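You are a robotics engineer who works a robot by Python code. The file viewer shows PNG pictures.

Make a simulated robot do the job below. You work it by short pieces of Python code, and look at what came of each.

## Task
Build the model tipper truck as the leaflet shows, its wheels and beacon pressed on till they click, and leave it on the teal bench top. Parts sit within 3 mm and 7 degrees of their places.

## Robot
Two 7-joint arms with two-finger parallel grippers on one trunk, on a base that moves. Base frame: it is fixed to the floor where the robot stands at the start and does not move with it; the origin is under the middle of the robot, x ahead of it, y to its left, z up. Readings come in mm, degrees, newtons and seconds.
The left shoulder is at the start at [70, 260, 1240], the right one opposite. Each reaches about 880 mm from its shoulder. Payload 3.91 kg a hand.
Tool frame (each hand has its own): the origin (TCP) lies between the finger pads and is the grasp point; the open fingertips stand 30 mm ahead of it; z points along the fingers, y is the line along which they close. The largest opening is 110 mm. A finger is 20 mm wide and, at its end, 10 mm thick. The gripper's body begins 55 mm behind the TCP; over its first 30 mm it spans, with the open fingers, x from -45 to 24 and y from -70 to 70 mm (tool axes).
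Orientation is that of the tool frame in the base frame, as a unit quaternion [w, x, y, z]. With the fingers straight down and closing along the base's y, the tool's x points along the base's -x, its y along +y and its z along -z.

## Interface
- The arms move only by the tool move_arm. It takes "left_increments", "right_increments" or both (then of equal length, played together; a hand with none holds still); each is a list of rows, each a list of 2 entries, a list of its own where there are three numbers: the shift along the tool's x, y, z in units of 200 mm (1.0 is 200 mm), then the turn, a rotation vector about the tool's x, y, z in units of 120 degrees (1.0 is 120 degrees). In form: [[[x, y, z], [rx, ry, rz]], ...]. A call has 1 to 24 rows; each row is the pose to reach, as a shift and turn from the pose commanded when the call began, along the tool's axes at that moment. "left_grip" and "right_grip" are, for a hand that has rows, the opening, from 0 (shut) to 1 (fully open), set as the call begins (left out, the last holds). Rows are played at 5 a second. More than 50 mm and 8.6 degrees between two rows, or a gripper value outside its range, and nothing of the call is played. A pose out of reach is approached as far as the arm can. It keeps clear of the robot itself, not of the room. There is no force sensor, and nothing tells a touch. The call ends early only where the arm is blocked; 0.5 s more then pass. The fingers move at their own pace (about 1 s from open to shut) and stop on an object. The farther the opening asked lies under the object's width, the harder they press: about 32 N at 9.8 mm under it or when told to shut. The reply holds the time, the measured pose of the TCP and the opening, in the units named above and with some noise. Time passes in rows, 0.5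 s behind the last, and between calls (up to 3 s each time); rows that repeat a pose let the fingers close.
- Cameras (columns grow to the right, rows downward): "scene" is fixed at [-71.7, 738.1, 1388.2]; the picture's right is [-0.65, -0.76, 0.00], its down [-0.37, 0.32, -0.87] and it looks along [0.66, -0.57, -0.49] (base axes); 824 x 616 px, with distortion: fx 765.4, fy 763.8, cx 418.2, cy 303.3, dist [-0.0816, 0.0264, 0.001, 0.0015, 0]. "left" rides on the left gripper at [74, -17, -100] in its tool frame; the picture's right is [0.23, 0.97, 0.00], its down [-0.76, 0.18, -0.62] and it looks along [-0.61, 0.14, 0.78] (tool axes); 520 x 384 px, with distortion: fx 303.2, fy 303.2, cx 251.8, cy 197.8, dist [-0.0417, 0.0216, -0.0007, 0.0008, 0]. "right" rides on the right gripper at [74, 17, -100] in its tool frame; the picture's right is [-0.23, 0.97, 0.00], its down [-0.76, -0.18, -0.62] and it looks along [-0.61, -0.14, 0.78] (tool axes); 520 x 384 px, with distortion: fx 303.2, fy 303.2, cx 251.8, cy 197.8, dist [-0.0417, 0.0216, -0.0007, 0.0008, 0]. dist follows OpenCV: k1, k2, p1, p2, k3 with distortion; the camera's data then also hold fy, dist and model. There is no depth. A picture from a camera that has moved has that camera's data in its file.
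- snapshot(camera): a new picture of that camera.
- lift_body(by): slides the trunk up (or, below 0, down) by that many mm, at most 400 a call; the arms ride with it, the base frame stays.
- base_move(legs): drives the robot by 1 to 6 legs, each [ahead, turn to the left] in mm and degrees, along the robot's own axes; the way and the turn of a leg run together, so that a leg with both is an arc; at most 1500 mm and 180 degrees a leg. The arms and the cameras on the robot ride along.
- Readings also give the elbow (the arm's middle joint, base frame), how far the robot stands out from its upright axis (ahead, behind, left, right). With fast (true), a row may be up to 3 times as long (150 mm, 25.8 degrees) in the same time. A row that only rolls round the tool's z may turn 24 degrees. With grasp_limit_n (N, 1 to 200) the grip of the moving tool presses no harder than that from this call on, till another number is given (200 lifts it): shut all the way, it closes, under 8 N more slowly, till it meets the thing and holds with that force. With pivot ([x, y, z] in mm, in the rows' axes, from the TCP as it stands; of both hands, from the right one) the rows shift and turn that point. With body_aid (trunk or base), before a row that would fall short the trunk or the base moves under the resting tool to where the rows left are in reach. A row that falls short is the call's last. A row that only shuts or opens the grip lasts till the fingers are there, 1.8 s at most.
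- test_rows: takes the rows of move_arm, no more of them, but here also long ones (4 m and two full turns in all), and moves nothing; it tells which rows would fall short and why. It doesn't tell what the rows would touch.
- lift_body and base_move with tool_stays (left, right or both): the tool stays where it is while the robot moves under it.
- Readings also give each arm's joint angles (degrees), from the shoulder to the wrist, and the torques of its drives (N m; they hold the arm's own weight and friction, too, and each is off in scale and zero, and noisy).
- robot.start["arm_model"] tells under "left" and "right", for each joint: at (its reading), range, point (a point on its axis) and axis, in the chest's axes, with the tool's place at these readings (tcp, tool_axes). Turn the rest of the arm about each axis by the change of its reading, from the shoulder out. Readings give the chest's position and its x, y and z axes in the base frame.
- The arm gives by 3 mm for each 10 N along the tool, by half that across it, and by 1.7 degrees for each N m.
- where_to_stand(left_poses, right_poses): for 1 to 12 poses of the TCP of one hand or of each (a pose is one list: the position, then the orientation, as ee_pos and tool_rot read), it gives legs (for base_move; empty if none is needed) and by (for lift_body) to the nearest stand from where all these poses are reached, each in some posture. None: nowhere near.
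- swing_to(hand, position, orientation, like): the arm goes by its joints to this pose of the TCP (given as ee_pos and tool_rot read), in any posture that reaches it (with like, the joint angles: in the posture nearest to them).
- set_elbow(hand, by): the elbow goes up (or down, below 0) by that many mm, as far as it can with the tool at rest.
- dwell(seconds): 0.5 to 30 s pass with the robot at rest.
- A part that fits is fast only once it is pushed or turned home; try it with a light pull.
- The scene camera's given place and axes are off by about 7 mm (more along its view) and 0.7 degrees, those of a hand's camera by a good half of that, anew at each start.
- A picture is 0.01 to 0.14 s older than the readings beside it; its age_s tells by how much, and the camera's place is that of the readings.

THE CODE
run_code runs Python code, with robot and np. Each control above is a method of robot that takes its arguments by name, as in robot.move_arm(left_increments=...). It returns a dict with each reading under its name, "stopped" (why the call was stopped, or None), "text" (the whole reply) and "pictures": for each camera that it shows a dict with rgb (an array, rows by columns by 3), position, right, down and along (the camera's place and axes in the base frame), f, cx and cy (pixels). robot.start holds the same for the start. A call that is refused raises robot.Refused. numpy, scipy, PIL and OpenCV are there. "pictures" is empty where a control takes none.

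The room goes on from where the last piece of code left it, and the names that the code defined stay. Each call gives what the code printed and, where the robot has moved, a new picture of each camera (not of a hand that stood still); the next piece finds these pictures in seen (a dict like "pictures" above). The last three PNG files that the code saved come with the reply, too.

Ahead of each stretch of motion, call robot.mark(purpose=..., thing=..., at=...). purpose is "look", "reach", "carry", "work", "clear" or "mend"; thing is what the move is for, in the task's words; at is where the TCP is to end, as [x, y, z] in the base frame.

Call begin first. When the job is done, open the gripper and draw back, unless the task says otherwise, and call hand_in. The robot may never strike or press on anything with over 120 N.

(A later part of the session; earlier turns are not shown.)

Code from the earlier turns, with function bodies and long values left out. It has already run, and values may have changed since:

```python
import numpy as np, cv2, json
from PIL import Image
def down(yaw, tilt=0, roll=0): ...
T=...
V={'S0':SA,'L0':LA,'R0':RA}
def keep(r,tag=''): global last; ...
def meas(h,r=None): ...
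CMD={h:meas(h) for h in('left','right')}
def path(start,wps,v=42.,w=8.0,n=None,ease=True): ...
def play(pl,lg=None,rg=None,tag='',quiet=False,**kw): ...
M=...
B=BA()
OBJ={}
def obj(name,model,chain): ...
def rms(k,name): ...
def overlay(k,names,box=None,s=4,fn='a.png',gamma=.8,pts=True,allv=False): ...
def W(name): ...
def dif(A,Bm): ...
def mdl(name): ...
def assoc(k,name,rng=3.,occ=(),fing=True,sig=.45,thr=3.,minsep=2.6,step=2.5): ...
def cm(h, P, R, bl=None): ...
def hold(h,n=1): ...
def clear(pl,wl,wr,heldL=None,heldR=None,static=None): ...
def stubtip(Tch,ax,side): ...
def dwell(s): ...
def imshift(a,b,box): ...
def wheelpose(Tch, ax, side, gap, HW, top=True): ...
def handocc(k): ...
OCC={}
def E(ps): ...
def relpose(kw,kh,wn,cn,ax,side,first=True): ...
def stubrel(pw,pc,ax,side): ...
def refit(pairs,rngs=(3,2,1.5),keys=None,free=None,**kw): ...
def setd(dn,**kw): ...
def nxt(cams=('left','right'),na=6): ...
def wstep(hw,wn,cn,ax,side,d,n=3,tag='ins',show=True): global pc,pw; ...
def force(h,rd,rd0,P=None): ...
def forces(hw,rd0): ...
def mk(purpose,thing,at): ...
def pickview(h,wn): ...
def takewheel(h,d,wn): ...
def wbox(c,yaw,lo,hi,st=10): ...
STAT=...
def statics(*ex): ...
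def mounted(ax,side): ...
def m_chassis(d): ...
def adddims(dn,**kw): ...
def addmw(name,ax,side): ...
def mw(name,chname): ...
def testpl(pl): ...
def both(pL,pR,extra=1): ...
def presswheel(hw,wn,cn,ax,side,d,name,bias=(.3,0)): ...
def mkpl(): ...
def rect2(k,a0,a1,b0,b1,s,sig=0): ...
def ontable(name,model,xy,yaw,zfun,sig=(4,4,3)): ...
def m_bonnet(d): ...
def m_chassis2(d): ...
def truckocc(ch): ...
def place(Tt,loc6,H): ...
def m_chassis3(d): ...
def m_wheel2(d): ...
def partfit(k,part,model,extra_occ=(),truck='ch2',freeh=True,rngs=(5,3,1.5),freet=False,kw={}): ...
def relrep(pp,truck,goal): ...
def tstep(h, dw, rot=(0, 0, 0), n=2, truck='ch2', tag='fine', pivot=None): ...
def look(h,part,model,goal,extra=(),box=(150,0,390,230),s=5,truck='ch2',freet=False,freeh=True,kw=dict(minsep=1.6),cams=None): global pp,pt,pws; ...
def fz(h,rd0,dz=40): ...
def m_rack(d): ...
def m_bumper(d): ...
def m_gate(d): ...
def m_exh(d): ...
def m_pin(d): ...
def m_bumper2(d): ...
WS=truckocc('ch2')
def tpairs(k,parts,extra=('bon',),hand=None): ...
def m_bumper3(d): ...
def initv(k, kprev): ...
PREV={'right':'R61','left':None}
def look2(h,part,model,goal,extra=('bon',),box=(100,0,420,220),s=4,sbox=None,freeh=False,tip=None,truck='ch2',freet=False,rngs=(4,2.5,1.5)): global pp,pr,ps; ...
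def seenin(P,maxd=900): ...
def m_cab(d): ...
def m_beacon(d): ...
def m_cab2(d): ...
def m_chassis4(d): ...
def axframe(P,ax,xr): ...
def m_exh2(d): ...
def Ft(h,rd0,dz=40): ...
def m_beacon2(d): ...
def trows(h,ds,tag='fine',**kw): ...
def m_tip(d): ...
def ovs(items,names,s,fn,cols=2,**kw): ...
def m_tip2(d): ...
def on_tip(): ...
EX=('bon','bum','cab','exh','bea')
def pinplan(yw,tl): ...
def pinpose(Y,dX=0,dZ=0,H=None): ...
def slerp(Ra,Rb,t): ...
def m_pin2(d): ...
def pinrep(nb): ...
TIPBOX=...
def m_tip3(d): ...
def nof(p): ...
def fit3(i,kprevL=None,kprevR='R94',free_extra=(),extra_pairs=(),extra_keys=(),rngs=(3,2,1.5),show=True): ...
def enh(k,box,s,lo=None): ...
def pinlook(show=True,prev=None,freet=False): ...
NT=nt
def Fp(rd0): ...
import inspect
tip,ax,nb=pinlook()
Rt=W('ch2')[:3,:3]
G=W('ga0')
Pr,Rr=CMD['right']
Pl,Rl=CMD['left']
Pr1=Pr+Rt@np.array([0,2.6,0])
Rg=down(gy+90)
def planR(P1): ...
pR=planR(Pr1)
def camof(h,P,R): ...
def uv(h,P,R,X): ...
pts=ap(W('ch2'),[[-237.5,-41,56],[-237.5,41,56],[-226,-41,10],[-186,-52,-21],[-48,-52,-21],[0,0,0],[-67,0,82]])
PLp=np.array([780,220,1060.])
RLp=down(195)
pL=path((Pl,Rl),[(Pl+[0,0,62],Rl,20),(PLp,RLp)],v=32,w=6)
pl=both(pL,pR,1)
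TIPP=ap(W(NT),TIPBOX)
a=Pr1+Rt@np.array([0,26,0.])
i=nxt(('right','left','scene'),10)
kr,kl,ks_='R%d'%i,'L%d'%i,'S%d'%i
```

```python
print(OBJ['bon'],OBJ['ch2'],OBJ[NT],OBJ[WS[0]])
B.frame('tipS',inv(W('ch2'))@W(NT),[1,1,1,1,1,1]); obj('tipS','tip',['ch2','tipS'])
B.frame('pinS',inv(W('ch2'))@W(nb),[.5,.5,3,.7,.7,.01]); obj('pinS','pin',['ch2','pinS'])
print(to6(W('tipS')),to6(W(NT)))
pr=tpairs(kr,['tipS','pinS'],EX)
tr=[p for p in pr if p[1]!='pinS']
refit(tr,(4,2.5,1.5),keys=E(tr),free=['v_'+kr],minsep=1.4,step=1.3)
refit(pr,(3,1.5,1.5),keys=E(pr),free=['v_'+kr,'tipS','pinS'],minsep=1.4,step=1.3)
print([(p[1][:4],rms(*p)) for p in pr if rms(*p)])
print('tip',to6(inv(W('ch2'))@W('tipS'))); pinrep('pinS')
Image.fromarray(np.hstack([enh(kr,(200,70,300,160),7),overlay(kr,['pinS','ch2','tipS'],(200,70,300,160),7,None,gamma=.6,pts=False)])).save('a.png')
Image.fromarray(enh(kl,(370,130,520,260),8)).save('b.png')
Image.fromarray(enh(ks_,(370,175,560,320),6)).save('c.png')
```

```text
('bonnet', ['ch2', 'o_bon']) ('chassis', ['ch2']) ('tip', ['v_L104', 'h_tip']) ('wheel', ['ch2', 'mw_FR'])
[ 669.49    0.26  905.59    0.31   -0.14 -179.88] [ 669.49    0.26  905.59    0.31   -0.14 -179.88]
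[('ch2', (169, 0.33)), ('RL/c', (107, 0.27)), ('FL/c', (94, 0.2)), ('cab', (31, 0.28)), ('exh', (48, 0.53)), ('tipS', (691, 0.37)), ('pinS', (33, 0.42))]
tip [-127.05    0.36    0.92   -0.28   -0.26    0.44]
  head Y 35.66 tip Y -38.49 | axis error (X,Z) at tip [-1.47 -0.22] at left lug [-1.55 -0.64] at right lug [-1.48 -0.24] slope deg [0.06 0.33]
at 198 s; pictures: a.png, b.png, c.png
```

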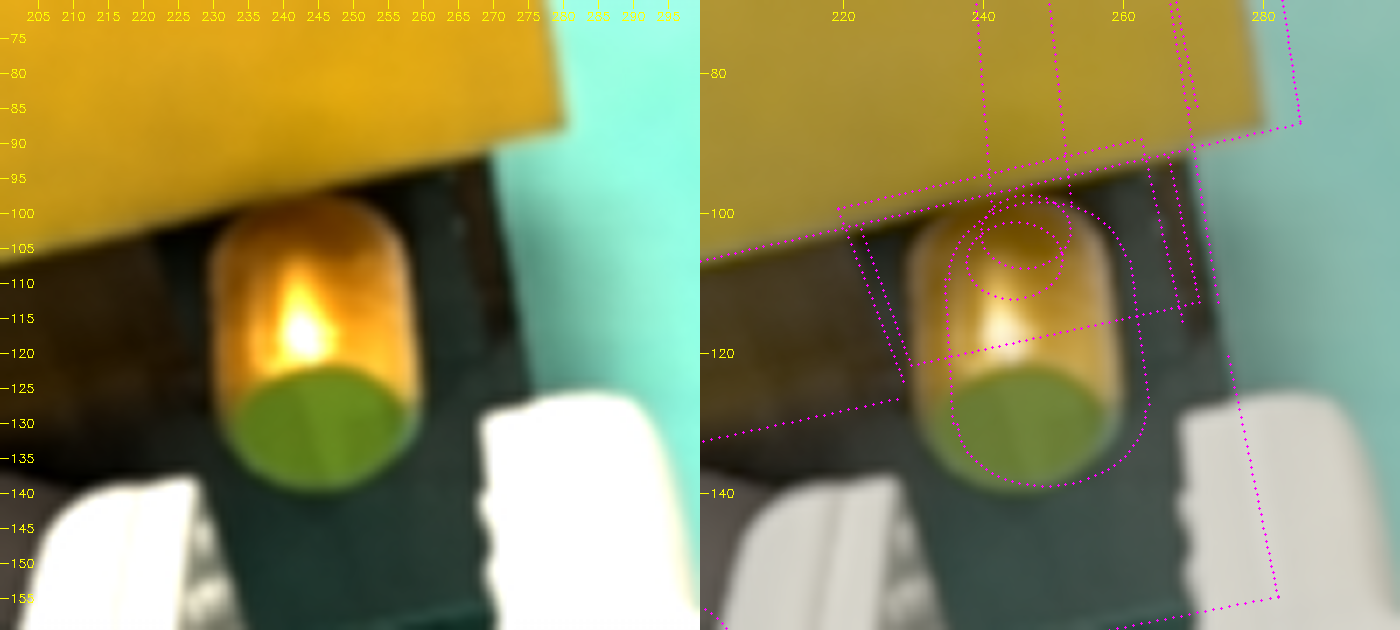

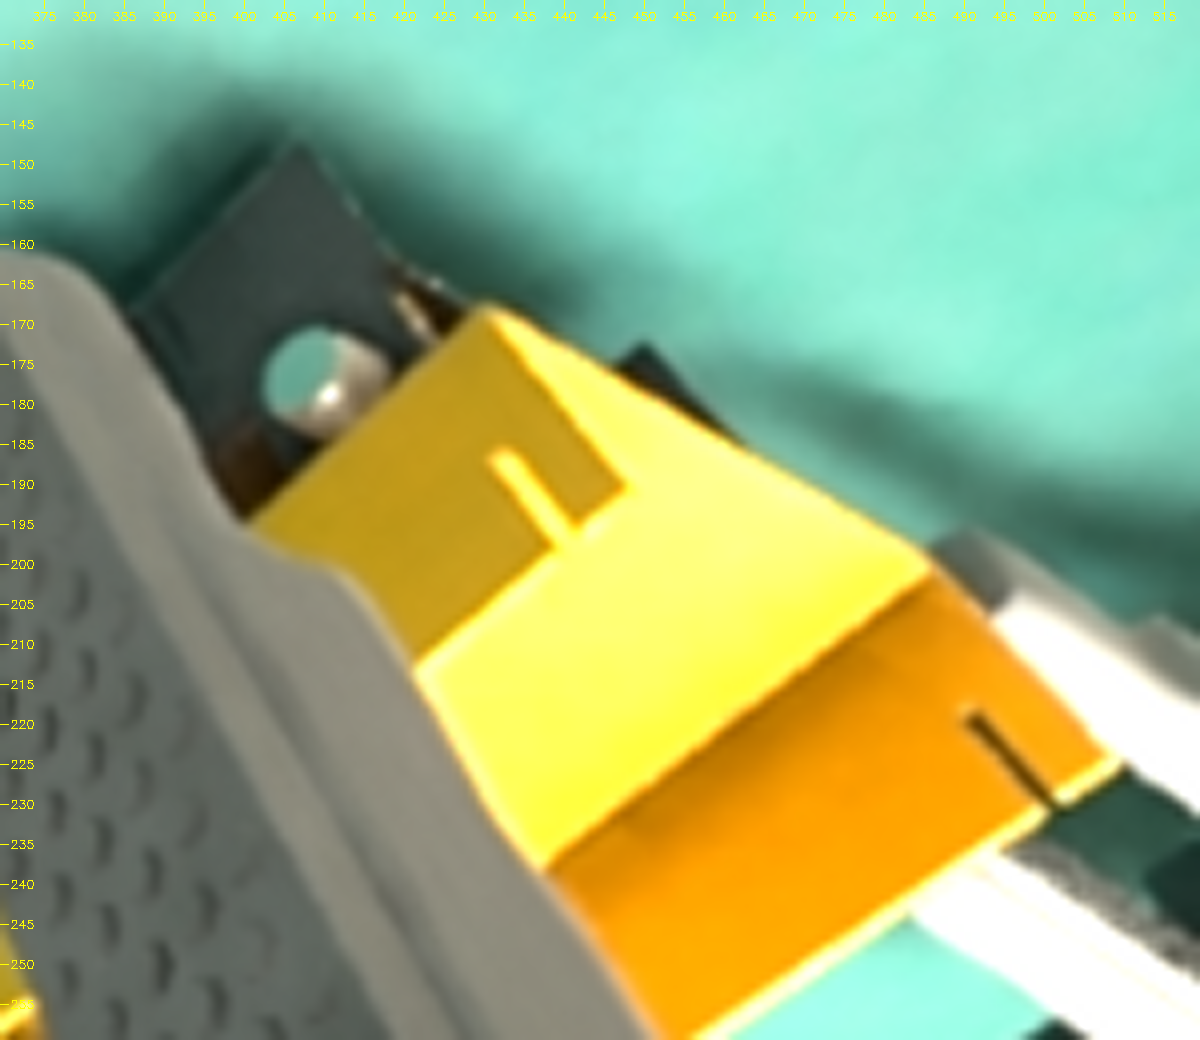

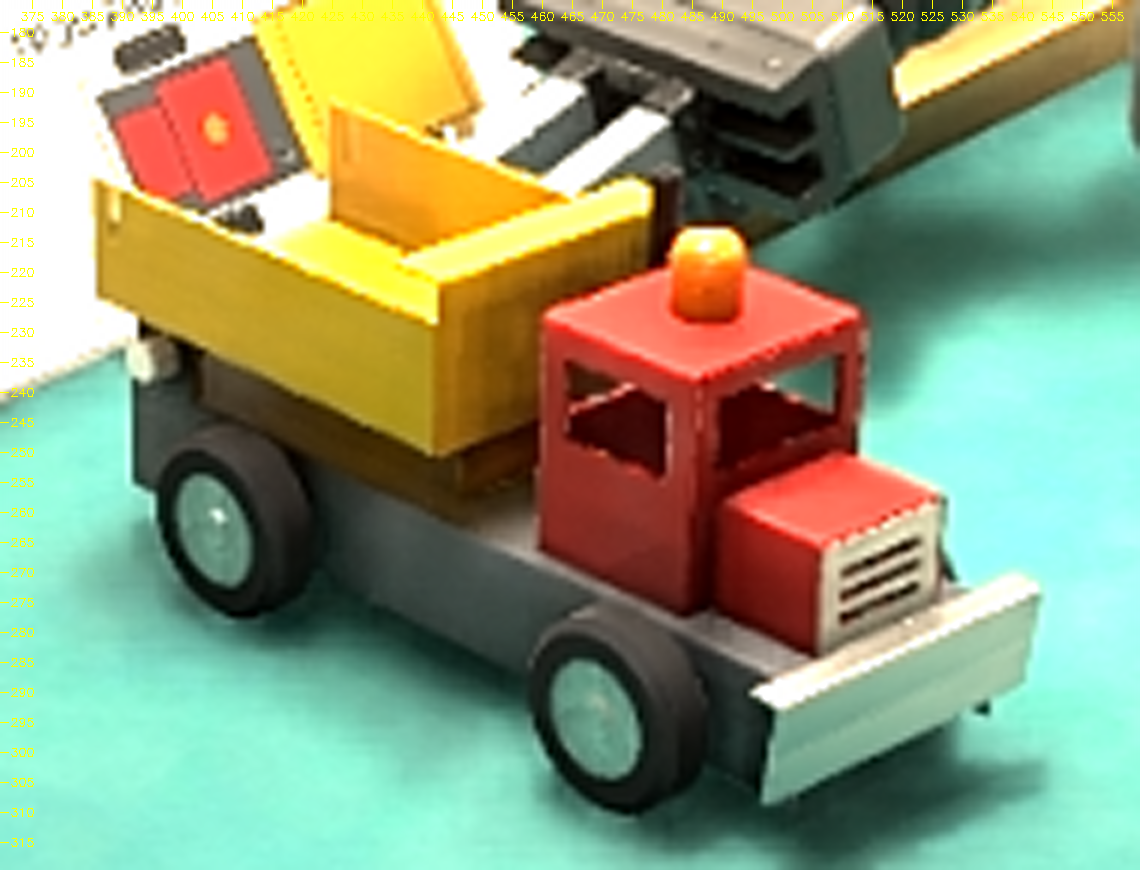

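```python
B.x['tipS']=np.zeros(6); B.x['pinS']=np.zeros(6); initv(kr,'R111')
Hm=B.F(['v_'+kr]); Hm[0,3]+=2.2; B.x['v_'+kr]=to6(inv(B.T0['v_'+kr])@Hm)
refit(tr,(4,2.5,1.5),keys=E(tr),free=['v_'+kr],minsep=1.4,step=1.3)
refit(pr,(3,1.5,1.5),keys=E(pr),free=['v_'+kr,'tipS','pinS'],minsep=1.4,step=1.3)
print([(p[1][:4],rms(*p)) for p in pr if rms(*p)], dif(T(*V[kr]['rd']['cmd']['right']),B.F(['v_'+kr])))
print('tip',to6(inv(W('ch2'))@W('tipS'))); pinrep('pinS')
Image.fromarray(np.hstack([enh(kr,(200,70,300,160),7),overlay(kr,['pinS','ch2','tipS'],(200,70,300,160),7,None,gamma=.6,pts=False)])).save('a.png')
overlay(kr,['pinS','ch2','tipS']+WS,(0,0,330,250),4,'b.png',pts=False)
```

```text
[('ch2', (178, 0.36)), ('RL/c', (109, 0.22)), ('FL/c', (93, 0.2)), ('cab', (29, 0.2)), ('exh', (48, 0.54)), ('tipS', (771, 0.64)), ('pinS', (70, 0.55))] [ 2.14 -0.3   0.7   0.04  0.09 -0.1 ]
tip [-125.73   -0.54   -0.02   -0.18    0.21   -0.23]
  head Y 38.02 tip Y -36.13 | axis error (X,Z) at tip [-0.84  2.51] at left lug [-0.09  2.11] at right lug [-0.82  2.5 ] slope deg [-0.6   0.33]
at 198 s; pictures: a.png, b.png
```

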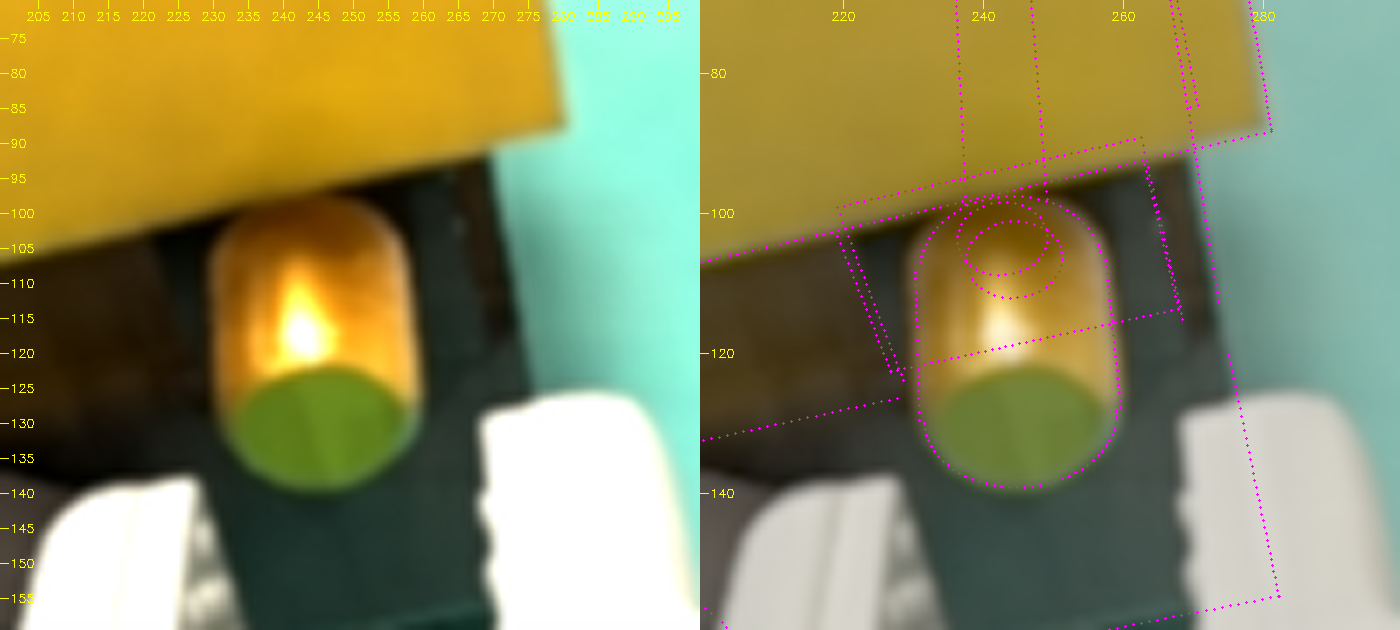

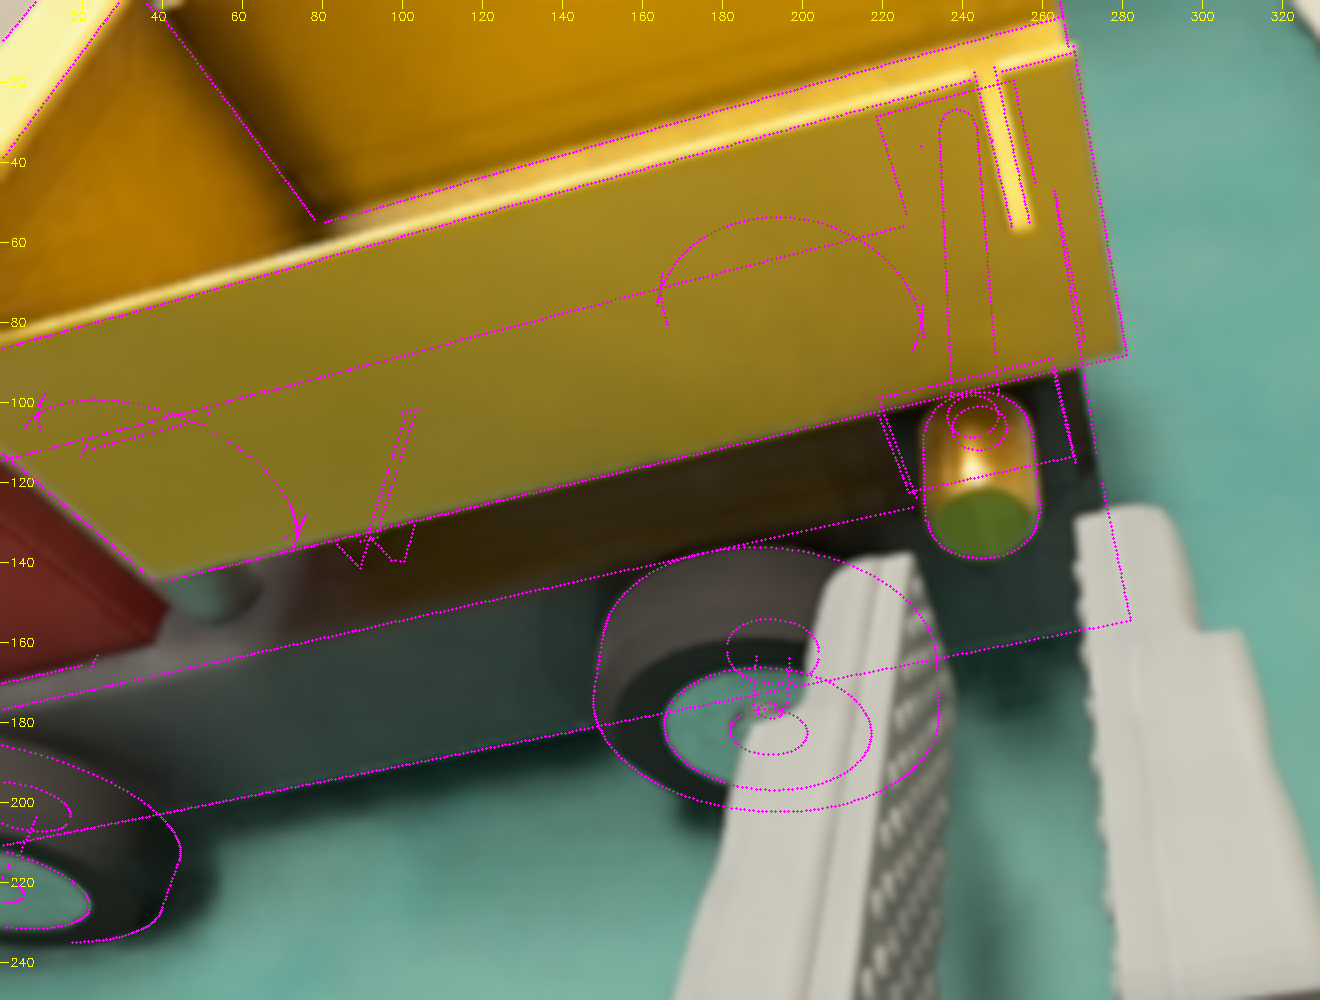

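```python
M0=inv(W('ch2'))@W(nb); ax_=np.array([0,1.,0]); x_=np.cross([0,0,1.],ax_); 
M1=np.eye(4); M1[:3,0]=x_; M1[:3,1]=np.cross(ax_,x_); M1[:3,2]=ax_; M1[:3,3]=[-226.0,35.1,9.7]
B.frame('pinS',M1,[.15,.05,3,.05,.05,.01]); 
pp_=[(kr,'pinS')]
refit(pp_,(3,1.5,1.5),keys=E(pp_),free=['pinS'],minsep=1.4,step=1.0)
pinrep('pinS'); print(rms(kr,'pinS'))
Image.fromarray(np.hstack([enh(kr,(220,85,270,150),14),overlay(kr,['pinS'],(220,85,270,150),14,None,gamma=.6,pts=False)])).save('a.png')
```

```text
head Y 35.79 tip Y -38.37 | axis error (X,Z) at tip [ 0.21 -0.24] at left lug [ 0.23 -0.24] at right lug [ 0.21 -0.24] slope deg [-0.01 -0.  ]
(85, 0.67)
at 198 s; pictures: a.png
```

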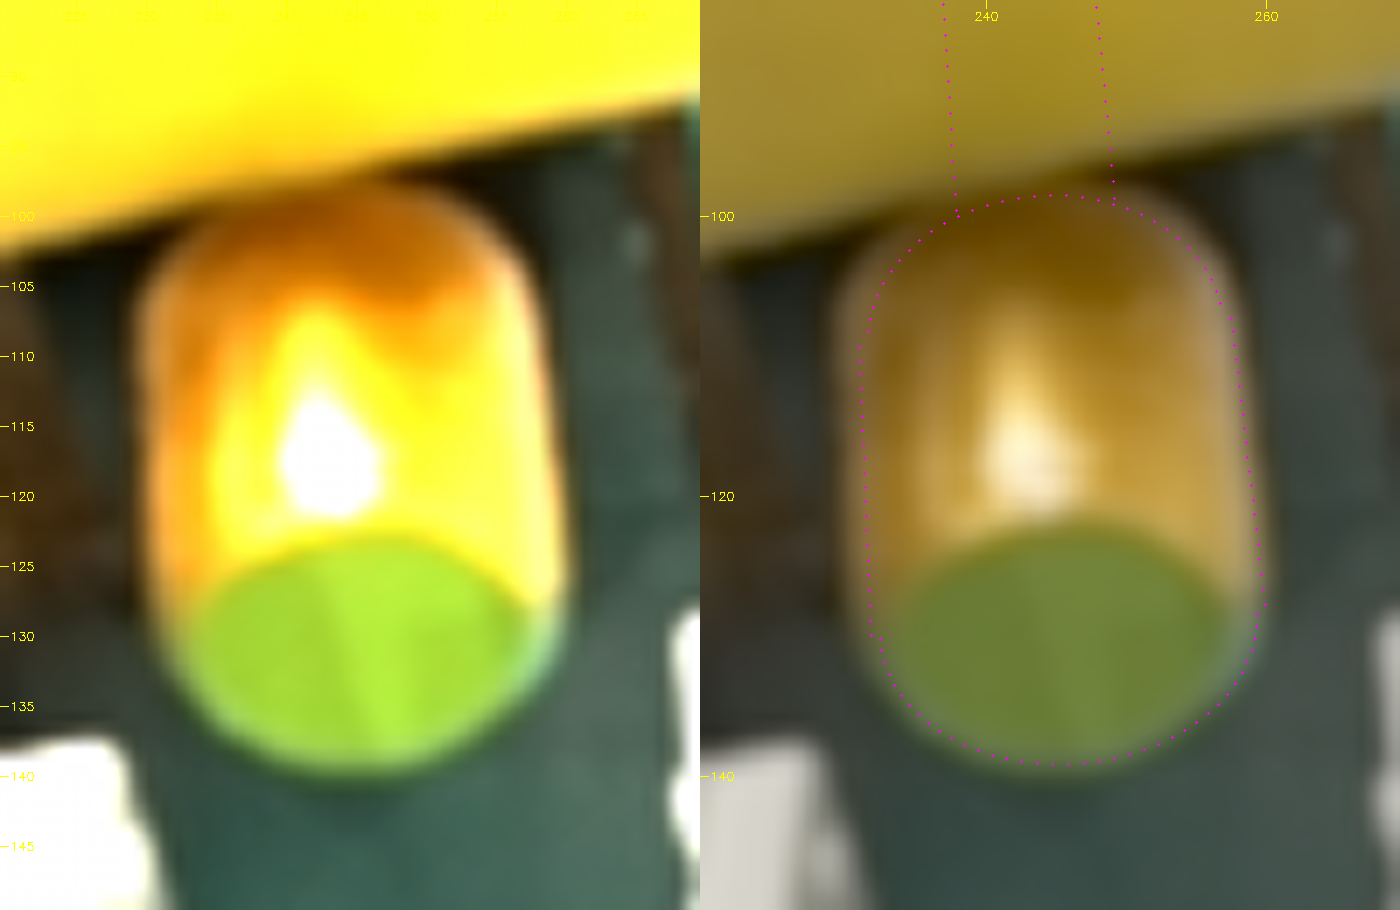

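```python
a=CMD['right'][0]; Rr=CMD['right'][1]
Ph=G[:3,3].copy(); Ph[2]=958
pR=path(CMD['right'],[(a+[0,-45,28],slerp(Rr,Rg,.10),25),(np.array([818,-275,998.]),slerp(Rr,Rg,.68),60),cm('right',Ph,Rg)],v=38,w=7.5)
pl={'right':pR+[pR[-1]]}
STAT['tip']=ap(W('tipS'),TIPBOX)
clear(pl,104,26,static=statics())
if testpl(pl):
    mk('reach','tailgate',[Ph[0],Ph[1],922])
    play(pl,rg=26,tag='togate')
    i=nxt(('right','scene'),8); kr='R%d'%i; PREV['right']=None
    overlay(kr,['ga0','rack'],(120,0,400,290),4,'a.png',pts=False)
```

```text
LR gap / height L / height R / static L,R
[[255 280 304 328 340 349 361 376 397 421 429 429]
 [170 170 170 170 170 170 170 170 170 170 170 170]
 [ 50  67  74  81  88  94  96  93  84  72  67  67]
 [116 116 116 116 116 116 116 116 116 116 116 116]
 [ 30  49  69  65  62  68  70  57  35  24  21  21]]
12 rows: every row is in reach
right pos [ 863.4 -378.4  955.6] err(tool) [0.64 1.26 1.9 ] rot [-0.09  0.07  0.2 ] grip 25.5 q [92.9, 27.5, -124.5, 56.3, -62.6, 19.9, -155.6]
t 200.5 stopped None chest [222.7, 0.5, 1308.4]
at 201 s; pictures: scene, right, a.png
```

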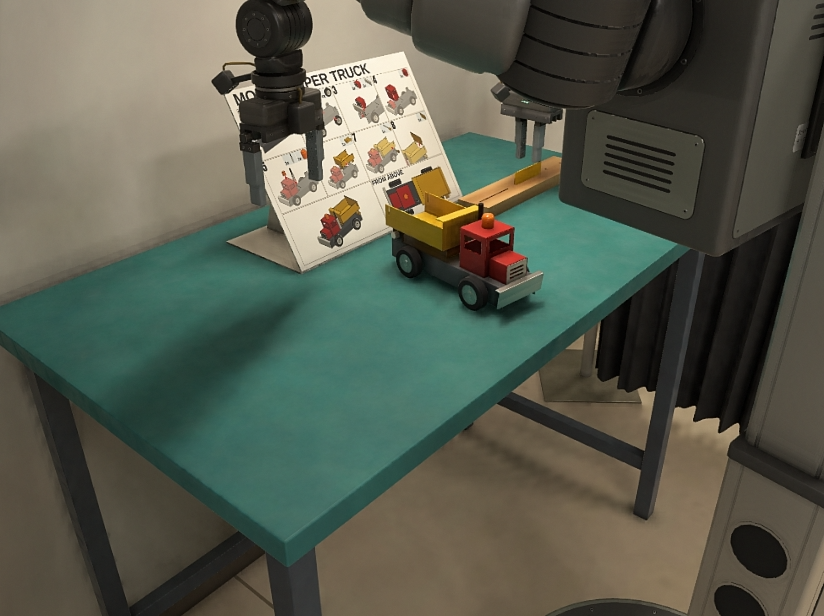

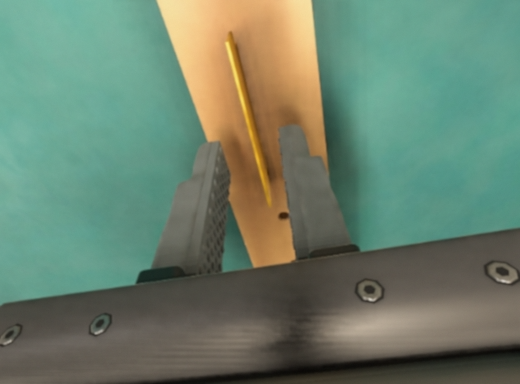

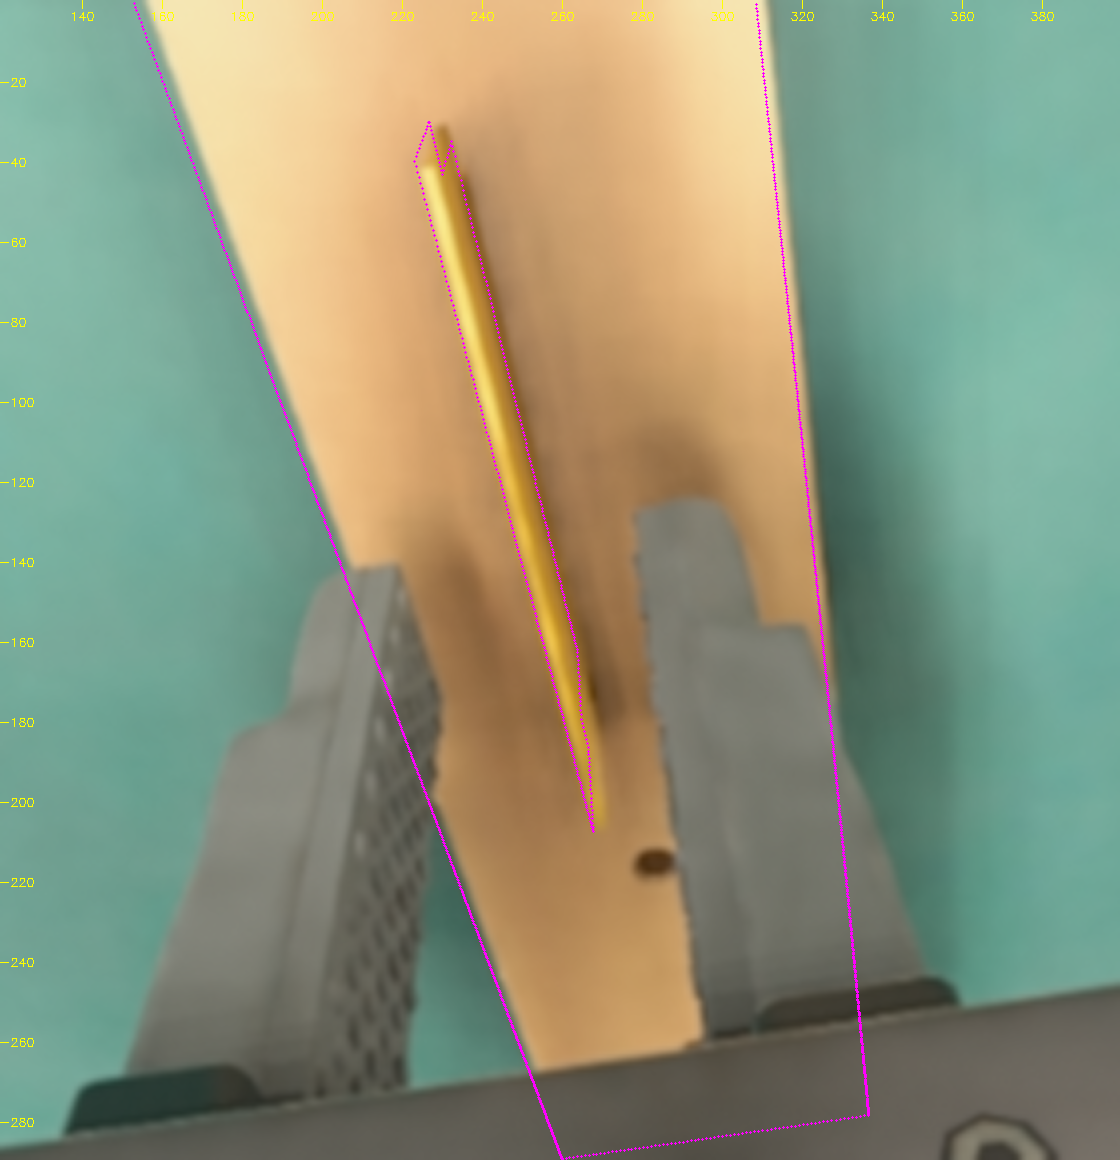

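```python
print(OBJ['ga0'],OBJ['rack'])
OCC[(kr,'ga0')]=['rack']; OCC[(kr,'rack')]=['ga0']
Hm=B.F(['v_'+kr]); Hm[0,3]-=1.4; B.x['v_'+kr]=to6(inv(B.T0['v_'+kr])@Hm)
pg=[(kr,'ga0'),(kr,'rack')]
refit(pg,(3,2,1.5),keys=E(pg),free=['v_'+kr],minsep=1.4,step=1.3)
print([(p[1],rms(*p)) for p in pg], dif(T(*V[kr]['rd']['cmd']['right']),B.F(['v_'+kr])))
Mx=inv(B.F(['v_'+kr]))@W('ga0'); print(Mx.round(3)); np.set_printoptions(precision=3); print(Mx)
Image.fromarray(np.hstack([enh(kr,(205,15,265,95),12),overlay(kr,['ga0'],(205,15,265,95),12,None,gamma=.8,pts=False)])).save('a.png')
Image.fromarray(np.hstack([enh(kr,(235,140,295,220),12),overlay(kr,['ga0'],(235,140,295,220),12,None,gamma=.8,pts=False)])).save('b.png')
np.set_printoptions(precision=2)
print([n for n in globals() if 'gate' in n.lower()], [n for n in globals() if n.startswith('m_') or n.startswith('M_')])
```

```text
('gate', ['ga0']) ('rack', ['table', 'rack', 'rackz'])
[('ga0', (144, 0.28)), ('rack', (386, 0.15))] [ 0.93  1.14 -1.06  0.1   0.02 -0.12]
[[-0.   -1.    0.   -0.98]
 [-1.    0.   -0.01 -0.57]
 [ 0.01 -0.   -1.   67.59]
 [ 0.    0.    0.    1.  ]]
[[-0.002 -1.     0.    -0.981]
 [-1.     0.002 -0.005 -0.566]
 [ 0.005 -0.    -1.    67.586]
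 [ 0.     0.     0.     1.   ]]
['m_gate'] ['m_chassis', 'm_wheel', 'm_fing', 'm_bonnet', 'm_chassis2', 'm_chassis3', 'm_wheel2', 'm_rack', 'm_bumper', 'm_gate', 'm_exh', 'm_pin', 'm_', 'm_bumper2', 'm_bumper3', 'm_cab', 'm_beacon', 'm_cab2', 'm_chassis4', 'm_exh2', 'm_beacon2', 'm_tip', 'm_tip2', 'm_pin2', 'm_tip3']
at 201 s; pictures: a.png, b.png
```

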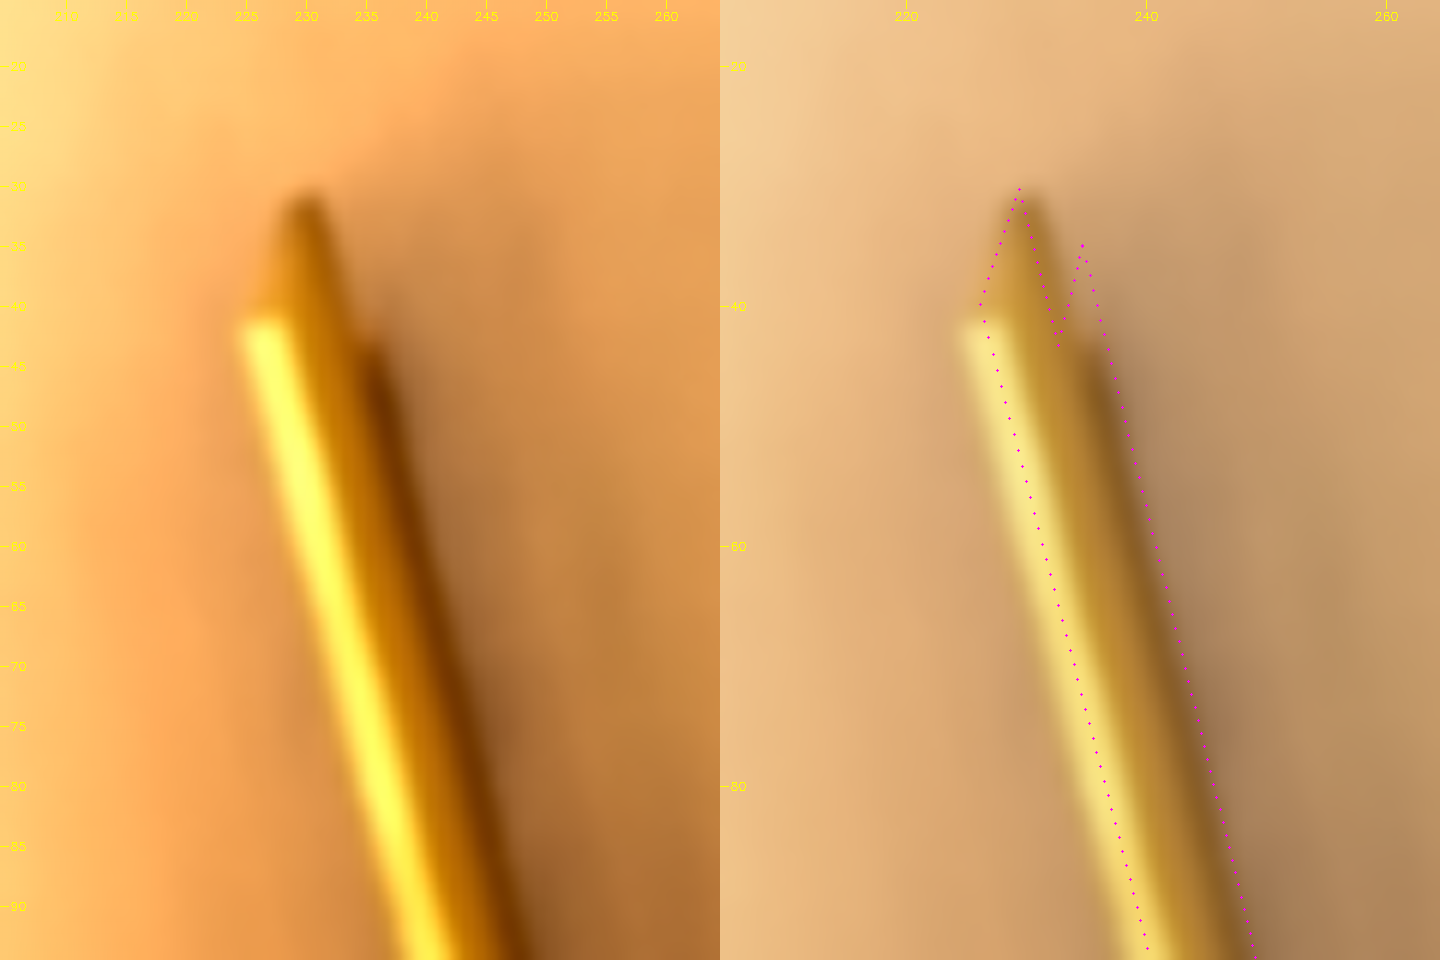

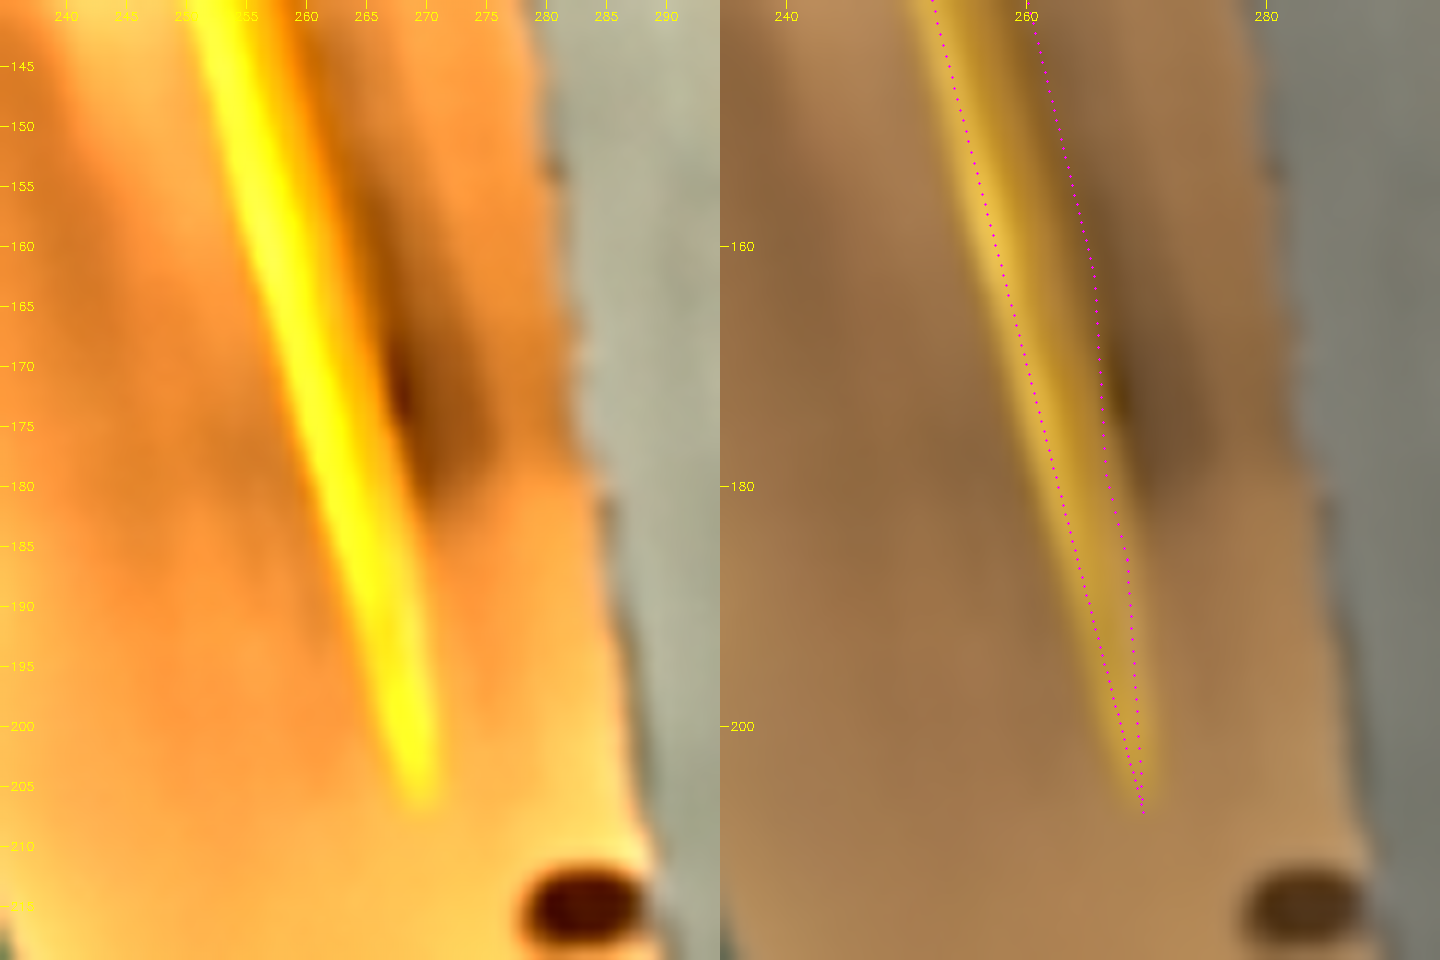

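```python
P,R=CMD['right']
Pg=P+R@np.array([-0.6,-0.1,34.0])
pl={'right':path(CMD['right'],[(Pg,R)],v=15)}; pl['right']+=[pl['right'][-1]]
play(pl,tag='down')
kp=kr; i=nxt(('right',),8); kr='R%d'%i; initv(kr,kp)
OCC[(kr,'ga0')]=['rack']; OCC[(kr,'rack')]=['ga0']; pg=[(kr,'ga0'),(kr,'rack')]
refit(pg,(4,2,1.5),keys=E(pg),free=['v_'+kr],minsep=1.4,step=1.3)
print([(p[1],rms(*p)) for p in pg], dif(T(*V[kr]['rd']['cmd']['right']),B.F(['v_'+kr])))
Mx=inv(B.F(['v_'+kr]))@W('ga0'); print(Mx[:3,3], np.degrees(Mx[:3,:3]).round(2))
Image.fromarray(np.hstack([enh(kr,(190,20,320,270),5),overlay(kr,['ga0'],(190,20,320,270),5,None,gamma=.8,pts=False)])).save('a.png')
```

```text
right pos [ 861.6 -379.8  923.2] err(tool) [ 0.12 -0.63  0.3 ] rot [-0.  -0.   0.2] grip 25.5 q [89.2, 26.5, -125.2, 53.3, -59.7, 19.8, -156.2]
t 201.7 stopped None chest [222.9, 0.5, 1308.4]
[('ga0', (162, 0.56)), ('rack', (312, 0.19))] [-0.32 -0.97  0.32  0.02  0.1  -0.07]
[ 1.61  1.14 34.96] [[ -0.07 -57.3   -0.06]
 [-57.29   0.07  -0.37]
 [  0.37   0.06 -57.29]]
at 202 s; pictures: scene, right, a.png
```

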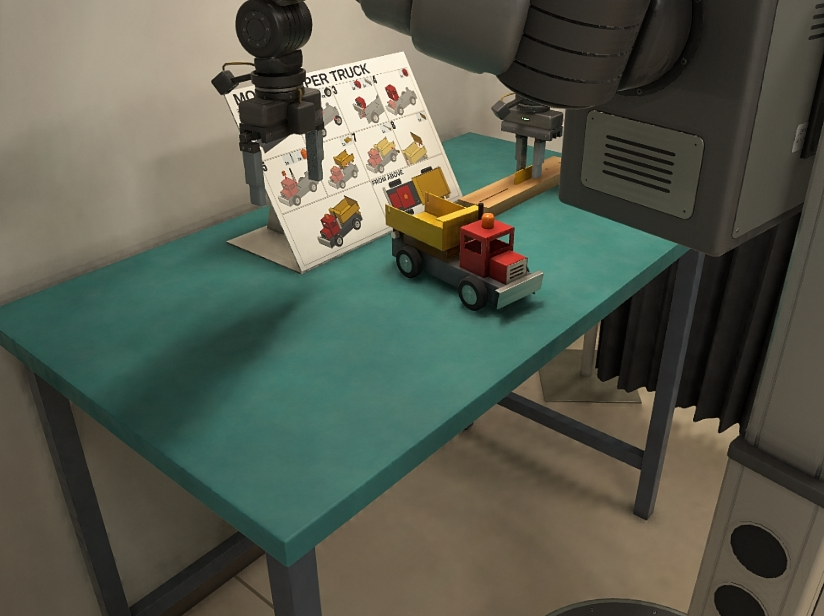

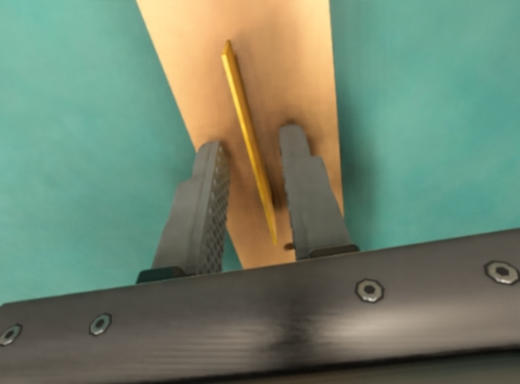

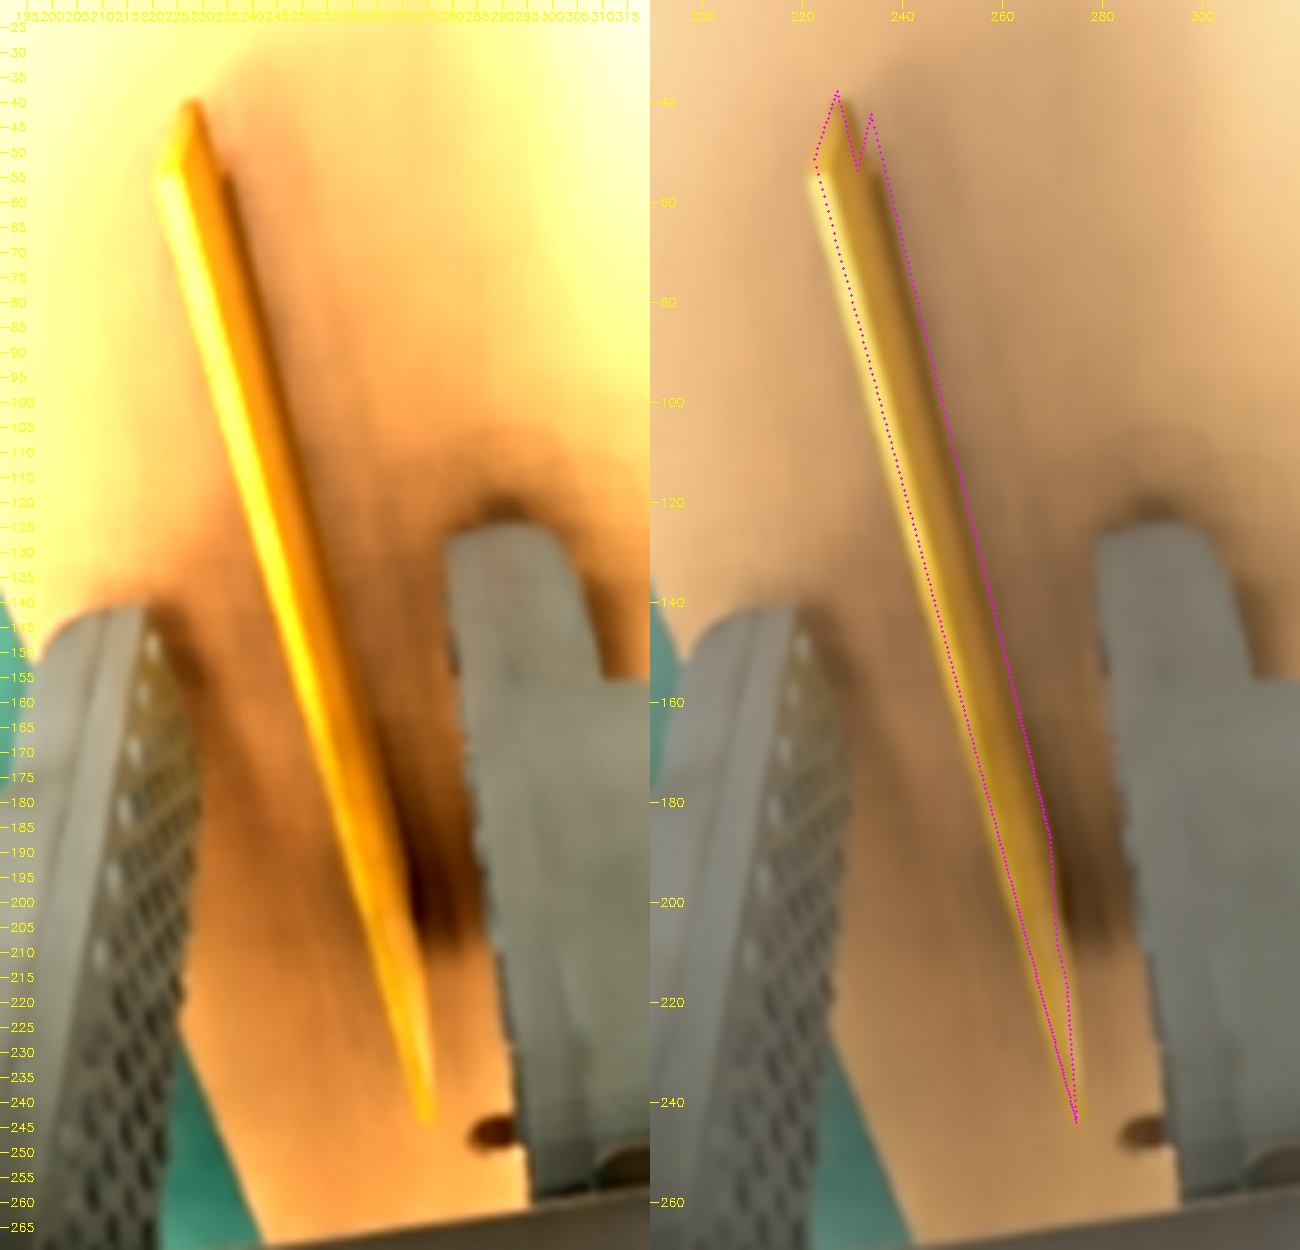

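```python
P,R=CMD['right']
Pg=P+R@np.array([0.7,1.05,1.5])
play({'right':[(Pg,R),(Pg,R)]},tag='centre')
kp=kr; i=nxt(('right','scene'),10); kr='R%d'%i; initv(kr,kp)
OCC[(kr,'ga0')]=['rack']; OCC[(kr,'rack')]=['ga0']; pg=[(kr,'ga0'),(kr,'rack')]
refit(pg,(3,2,1.5),keys=E(pg),free=['v_'+kr],minsep=1.4,step=1.3)
print([(p[1],rms(*p)) for p in pg], dif(T(*V[kr]['rd']['cmd']['right']),B.F(['v_'+kr])))
Mx=inv(B.F(['v_'+kr]))@W('ga0'); print(Mx[:3,3], np.degrees(Mx[:3,:3]).round(2))
Image.fromarray(np.hstack([enh(kr,(190,20,320,270),5),overlay(kr,['ga0'],(190,20,320,270),5,None,gamma=.8,pts=False)])).save('a.png')
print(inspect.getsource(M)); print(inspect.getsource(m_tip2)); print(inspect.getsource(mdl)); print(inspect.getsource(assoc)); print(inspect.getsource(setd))
```

```text
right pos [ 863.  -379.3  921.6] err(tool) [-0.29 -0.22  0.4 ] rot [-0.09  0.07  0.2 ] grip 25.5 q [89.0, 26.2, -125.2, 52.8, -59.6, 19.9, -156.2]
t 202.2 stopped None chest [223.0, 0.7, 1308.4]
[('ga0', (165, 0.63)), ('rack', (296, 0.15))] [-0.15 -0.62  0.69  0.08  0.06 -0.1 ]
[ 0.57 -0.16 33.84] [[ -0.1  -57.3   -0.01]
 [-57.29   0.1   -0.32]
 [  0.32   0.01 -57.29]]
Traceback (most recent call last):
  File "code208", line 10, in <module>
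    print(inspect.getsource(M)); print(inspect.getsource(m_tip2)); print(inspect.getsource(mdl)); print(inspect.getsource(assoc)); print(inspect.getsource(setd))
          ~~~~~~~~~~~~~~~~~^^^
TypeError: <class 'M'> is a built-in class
at 202 s; pictures: scene, a.png
```

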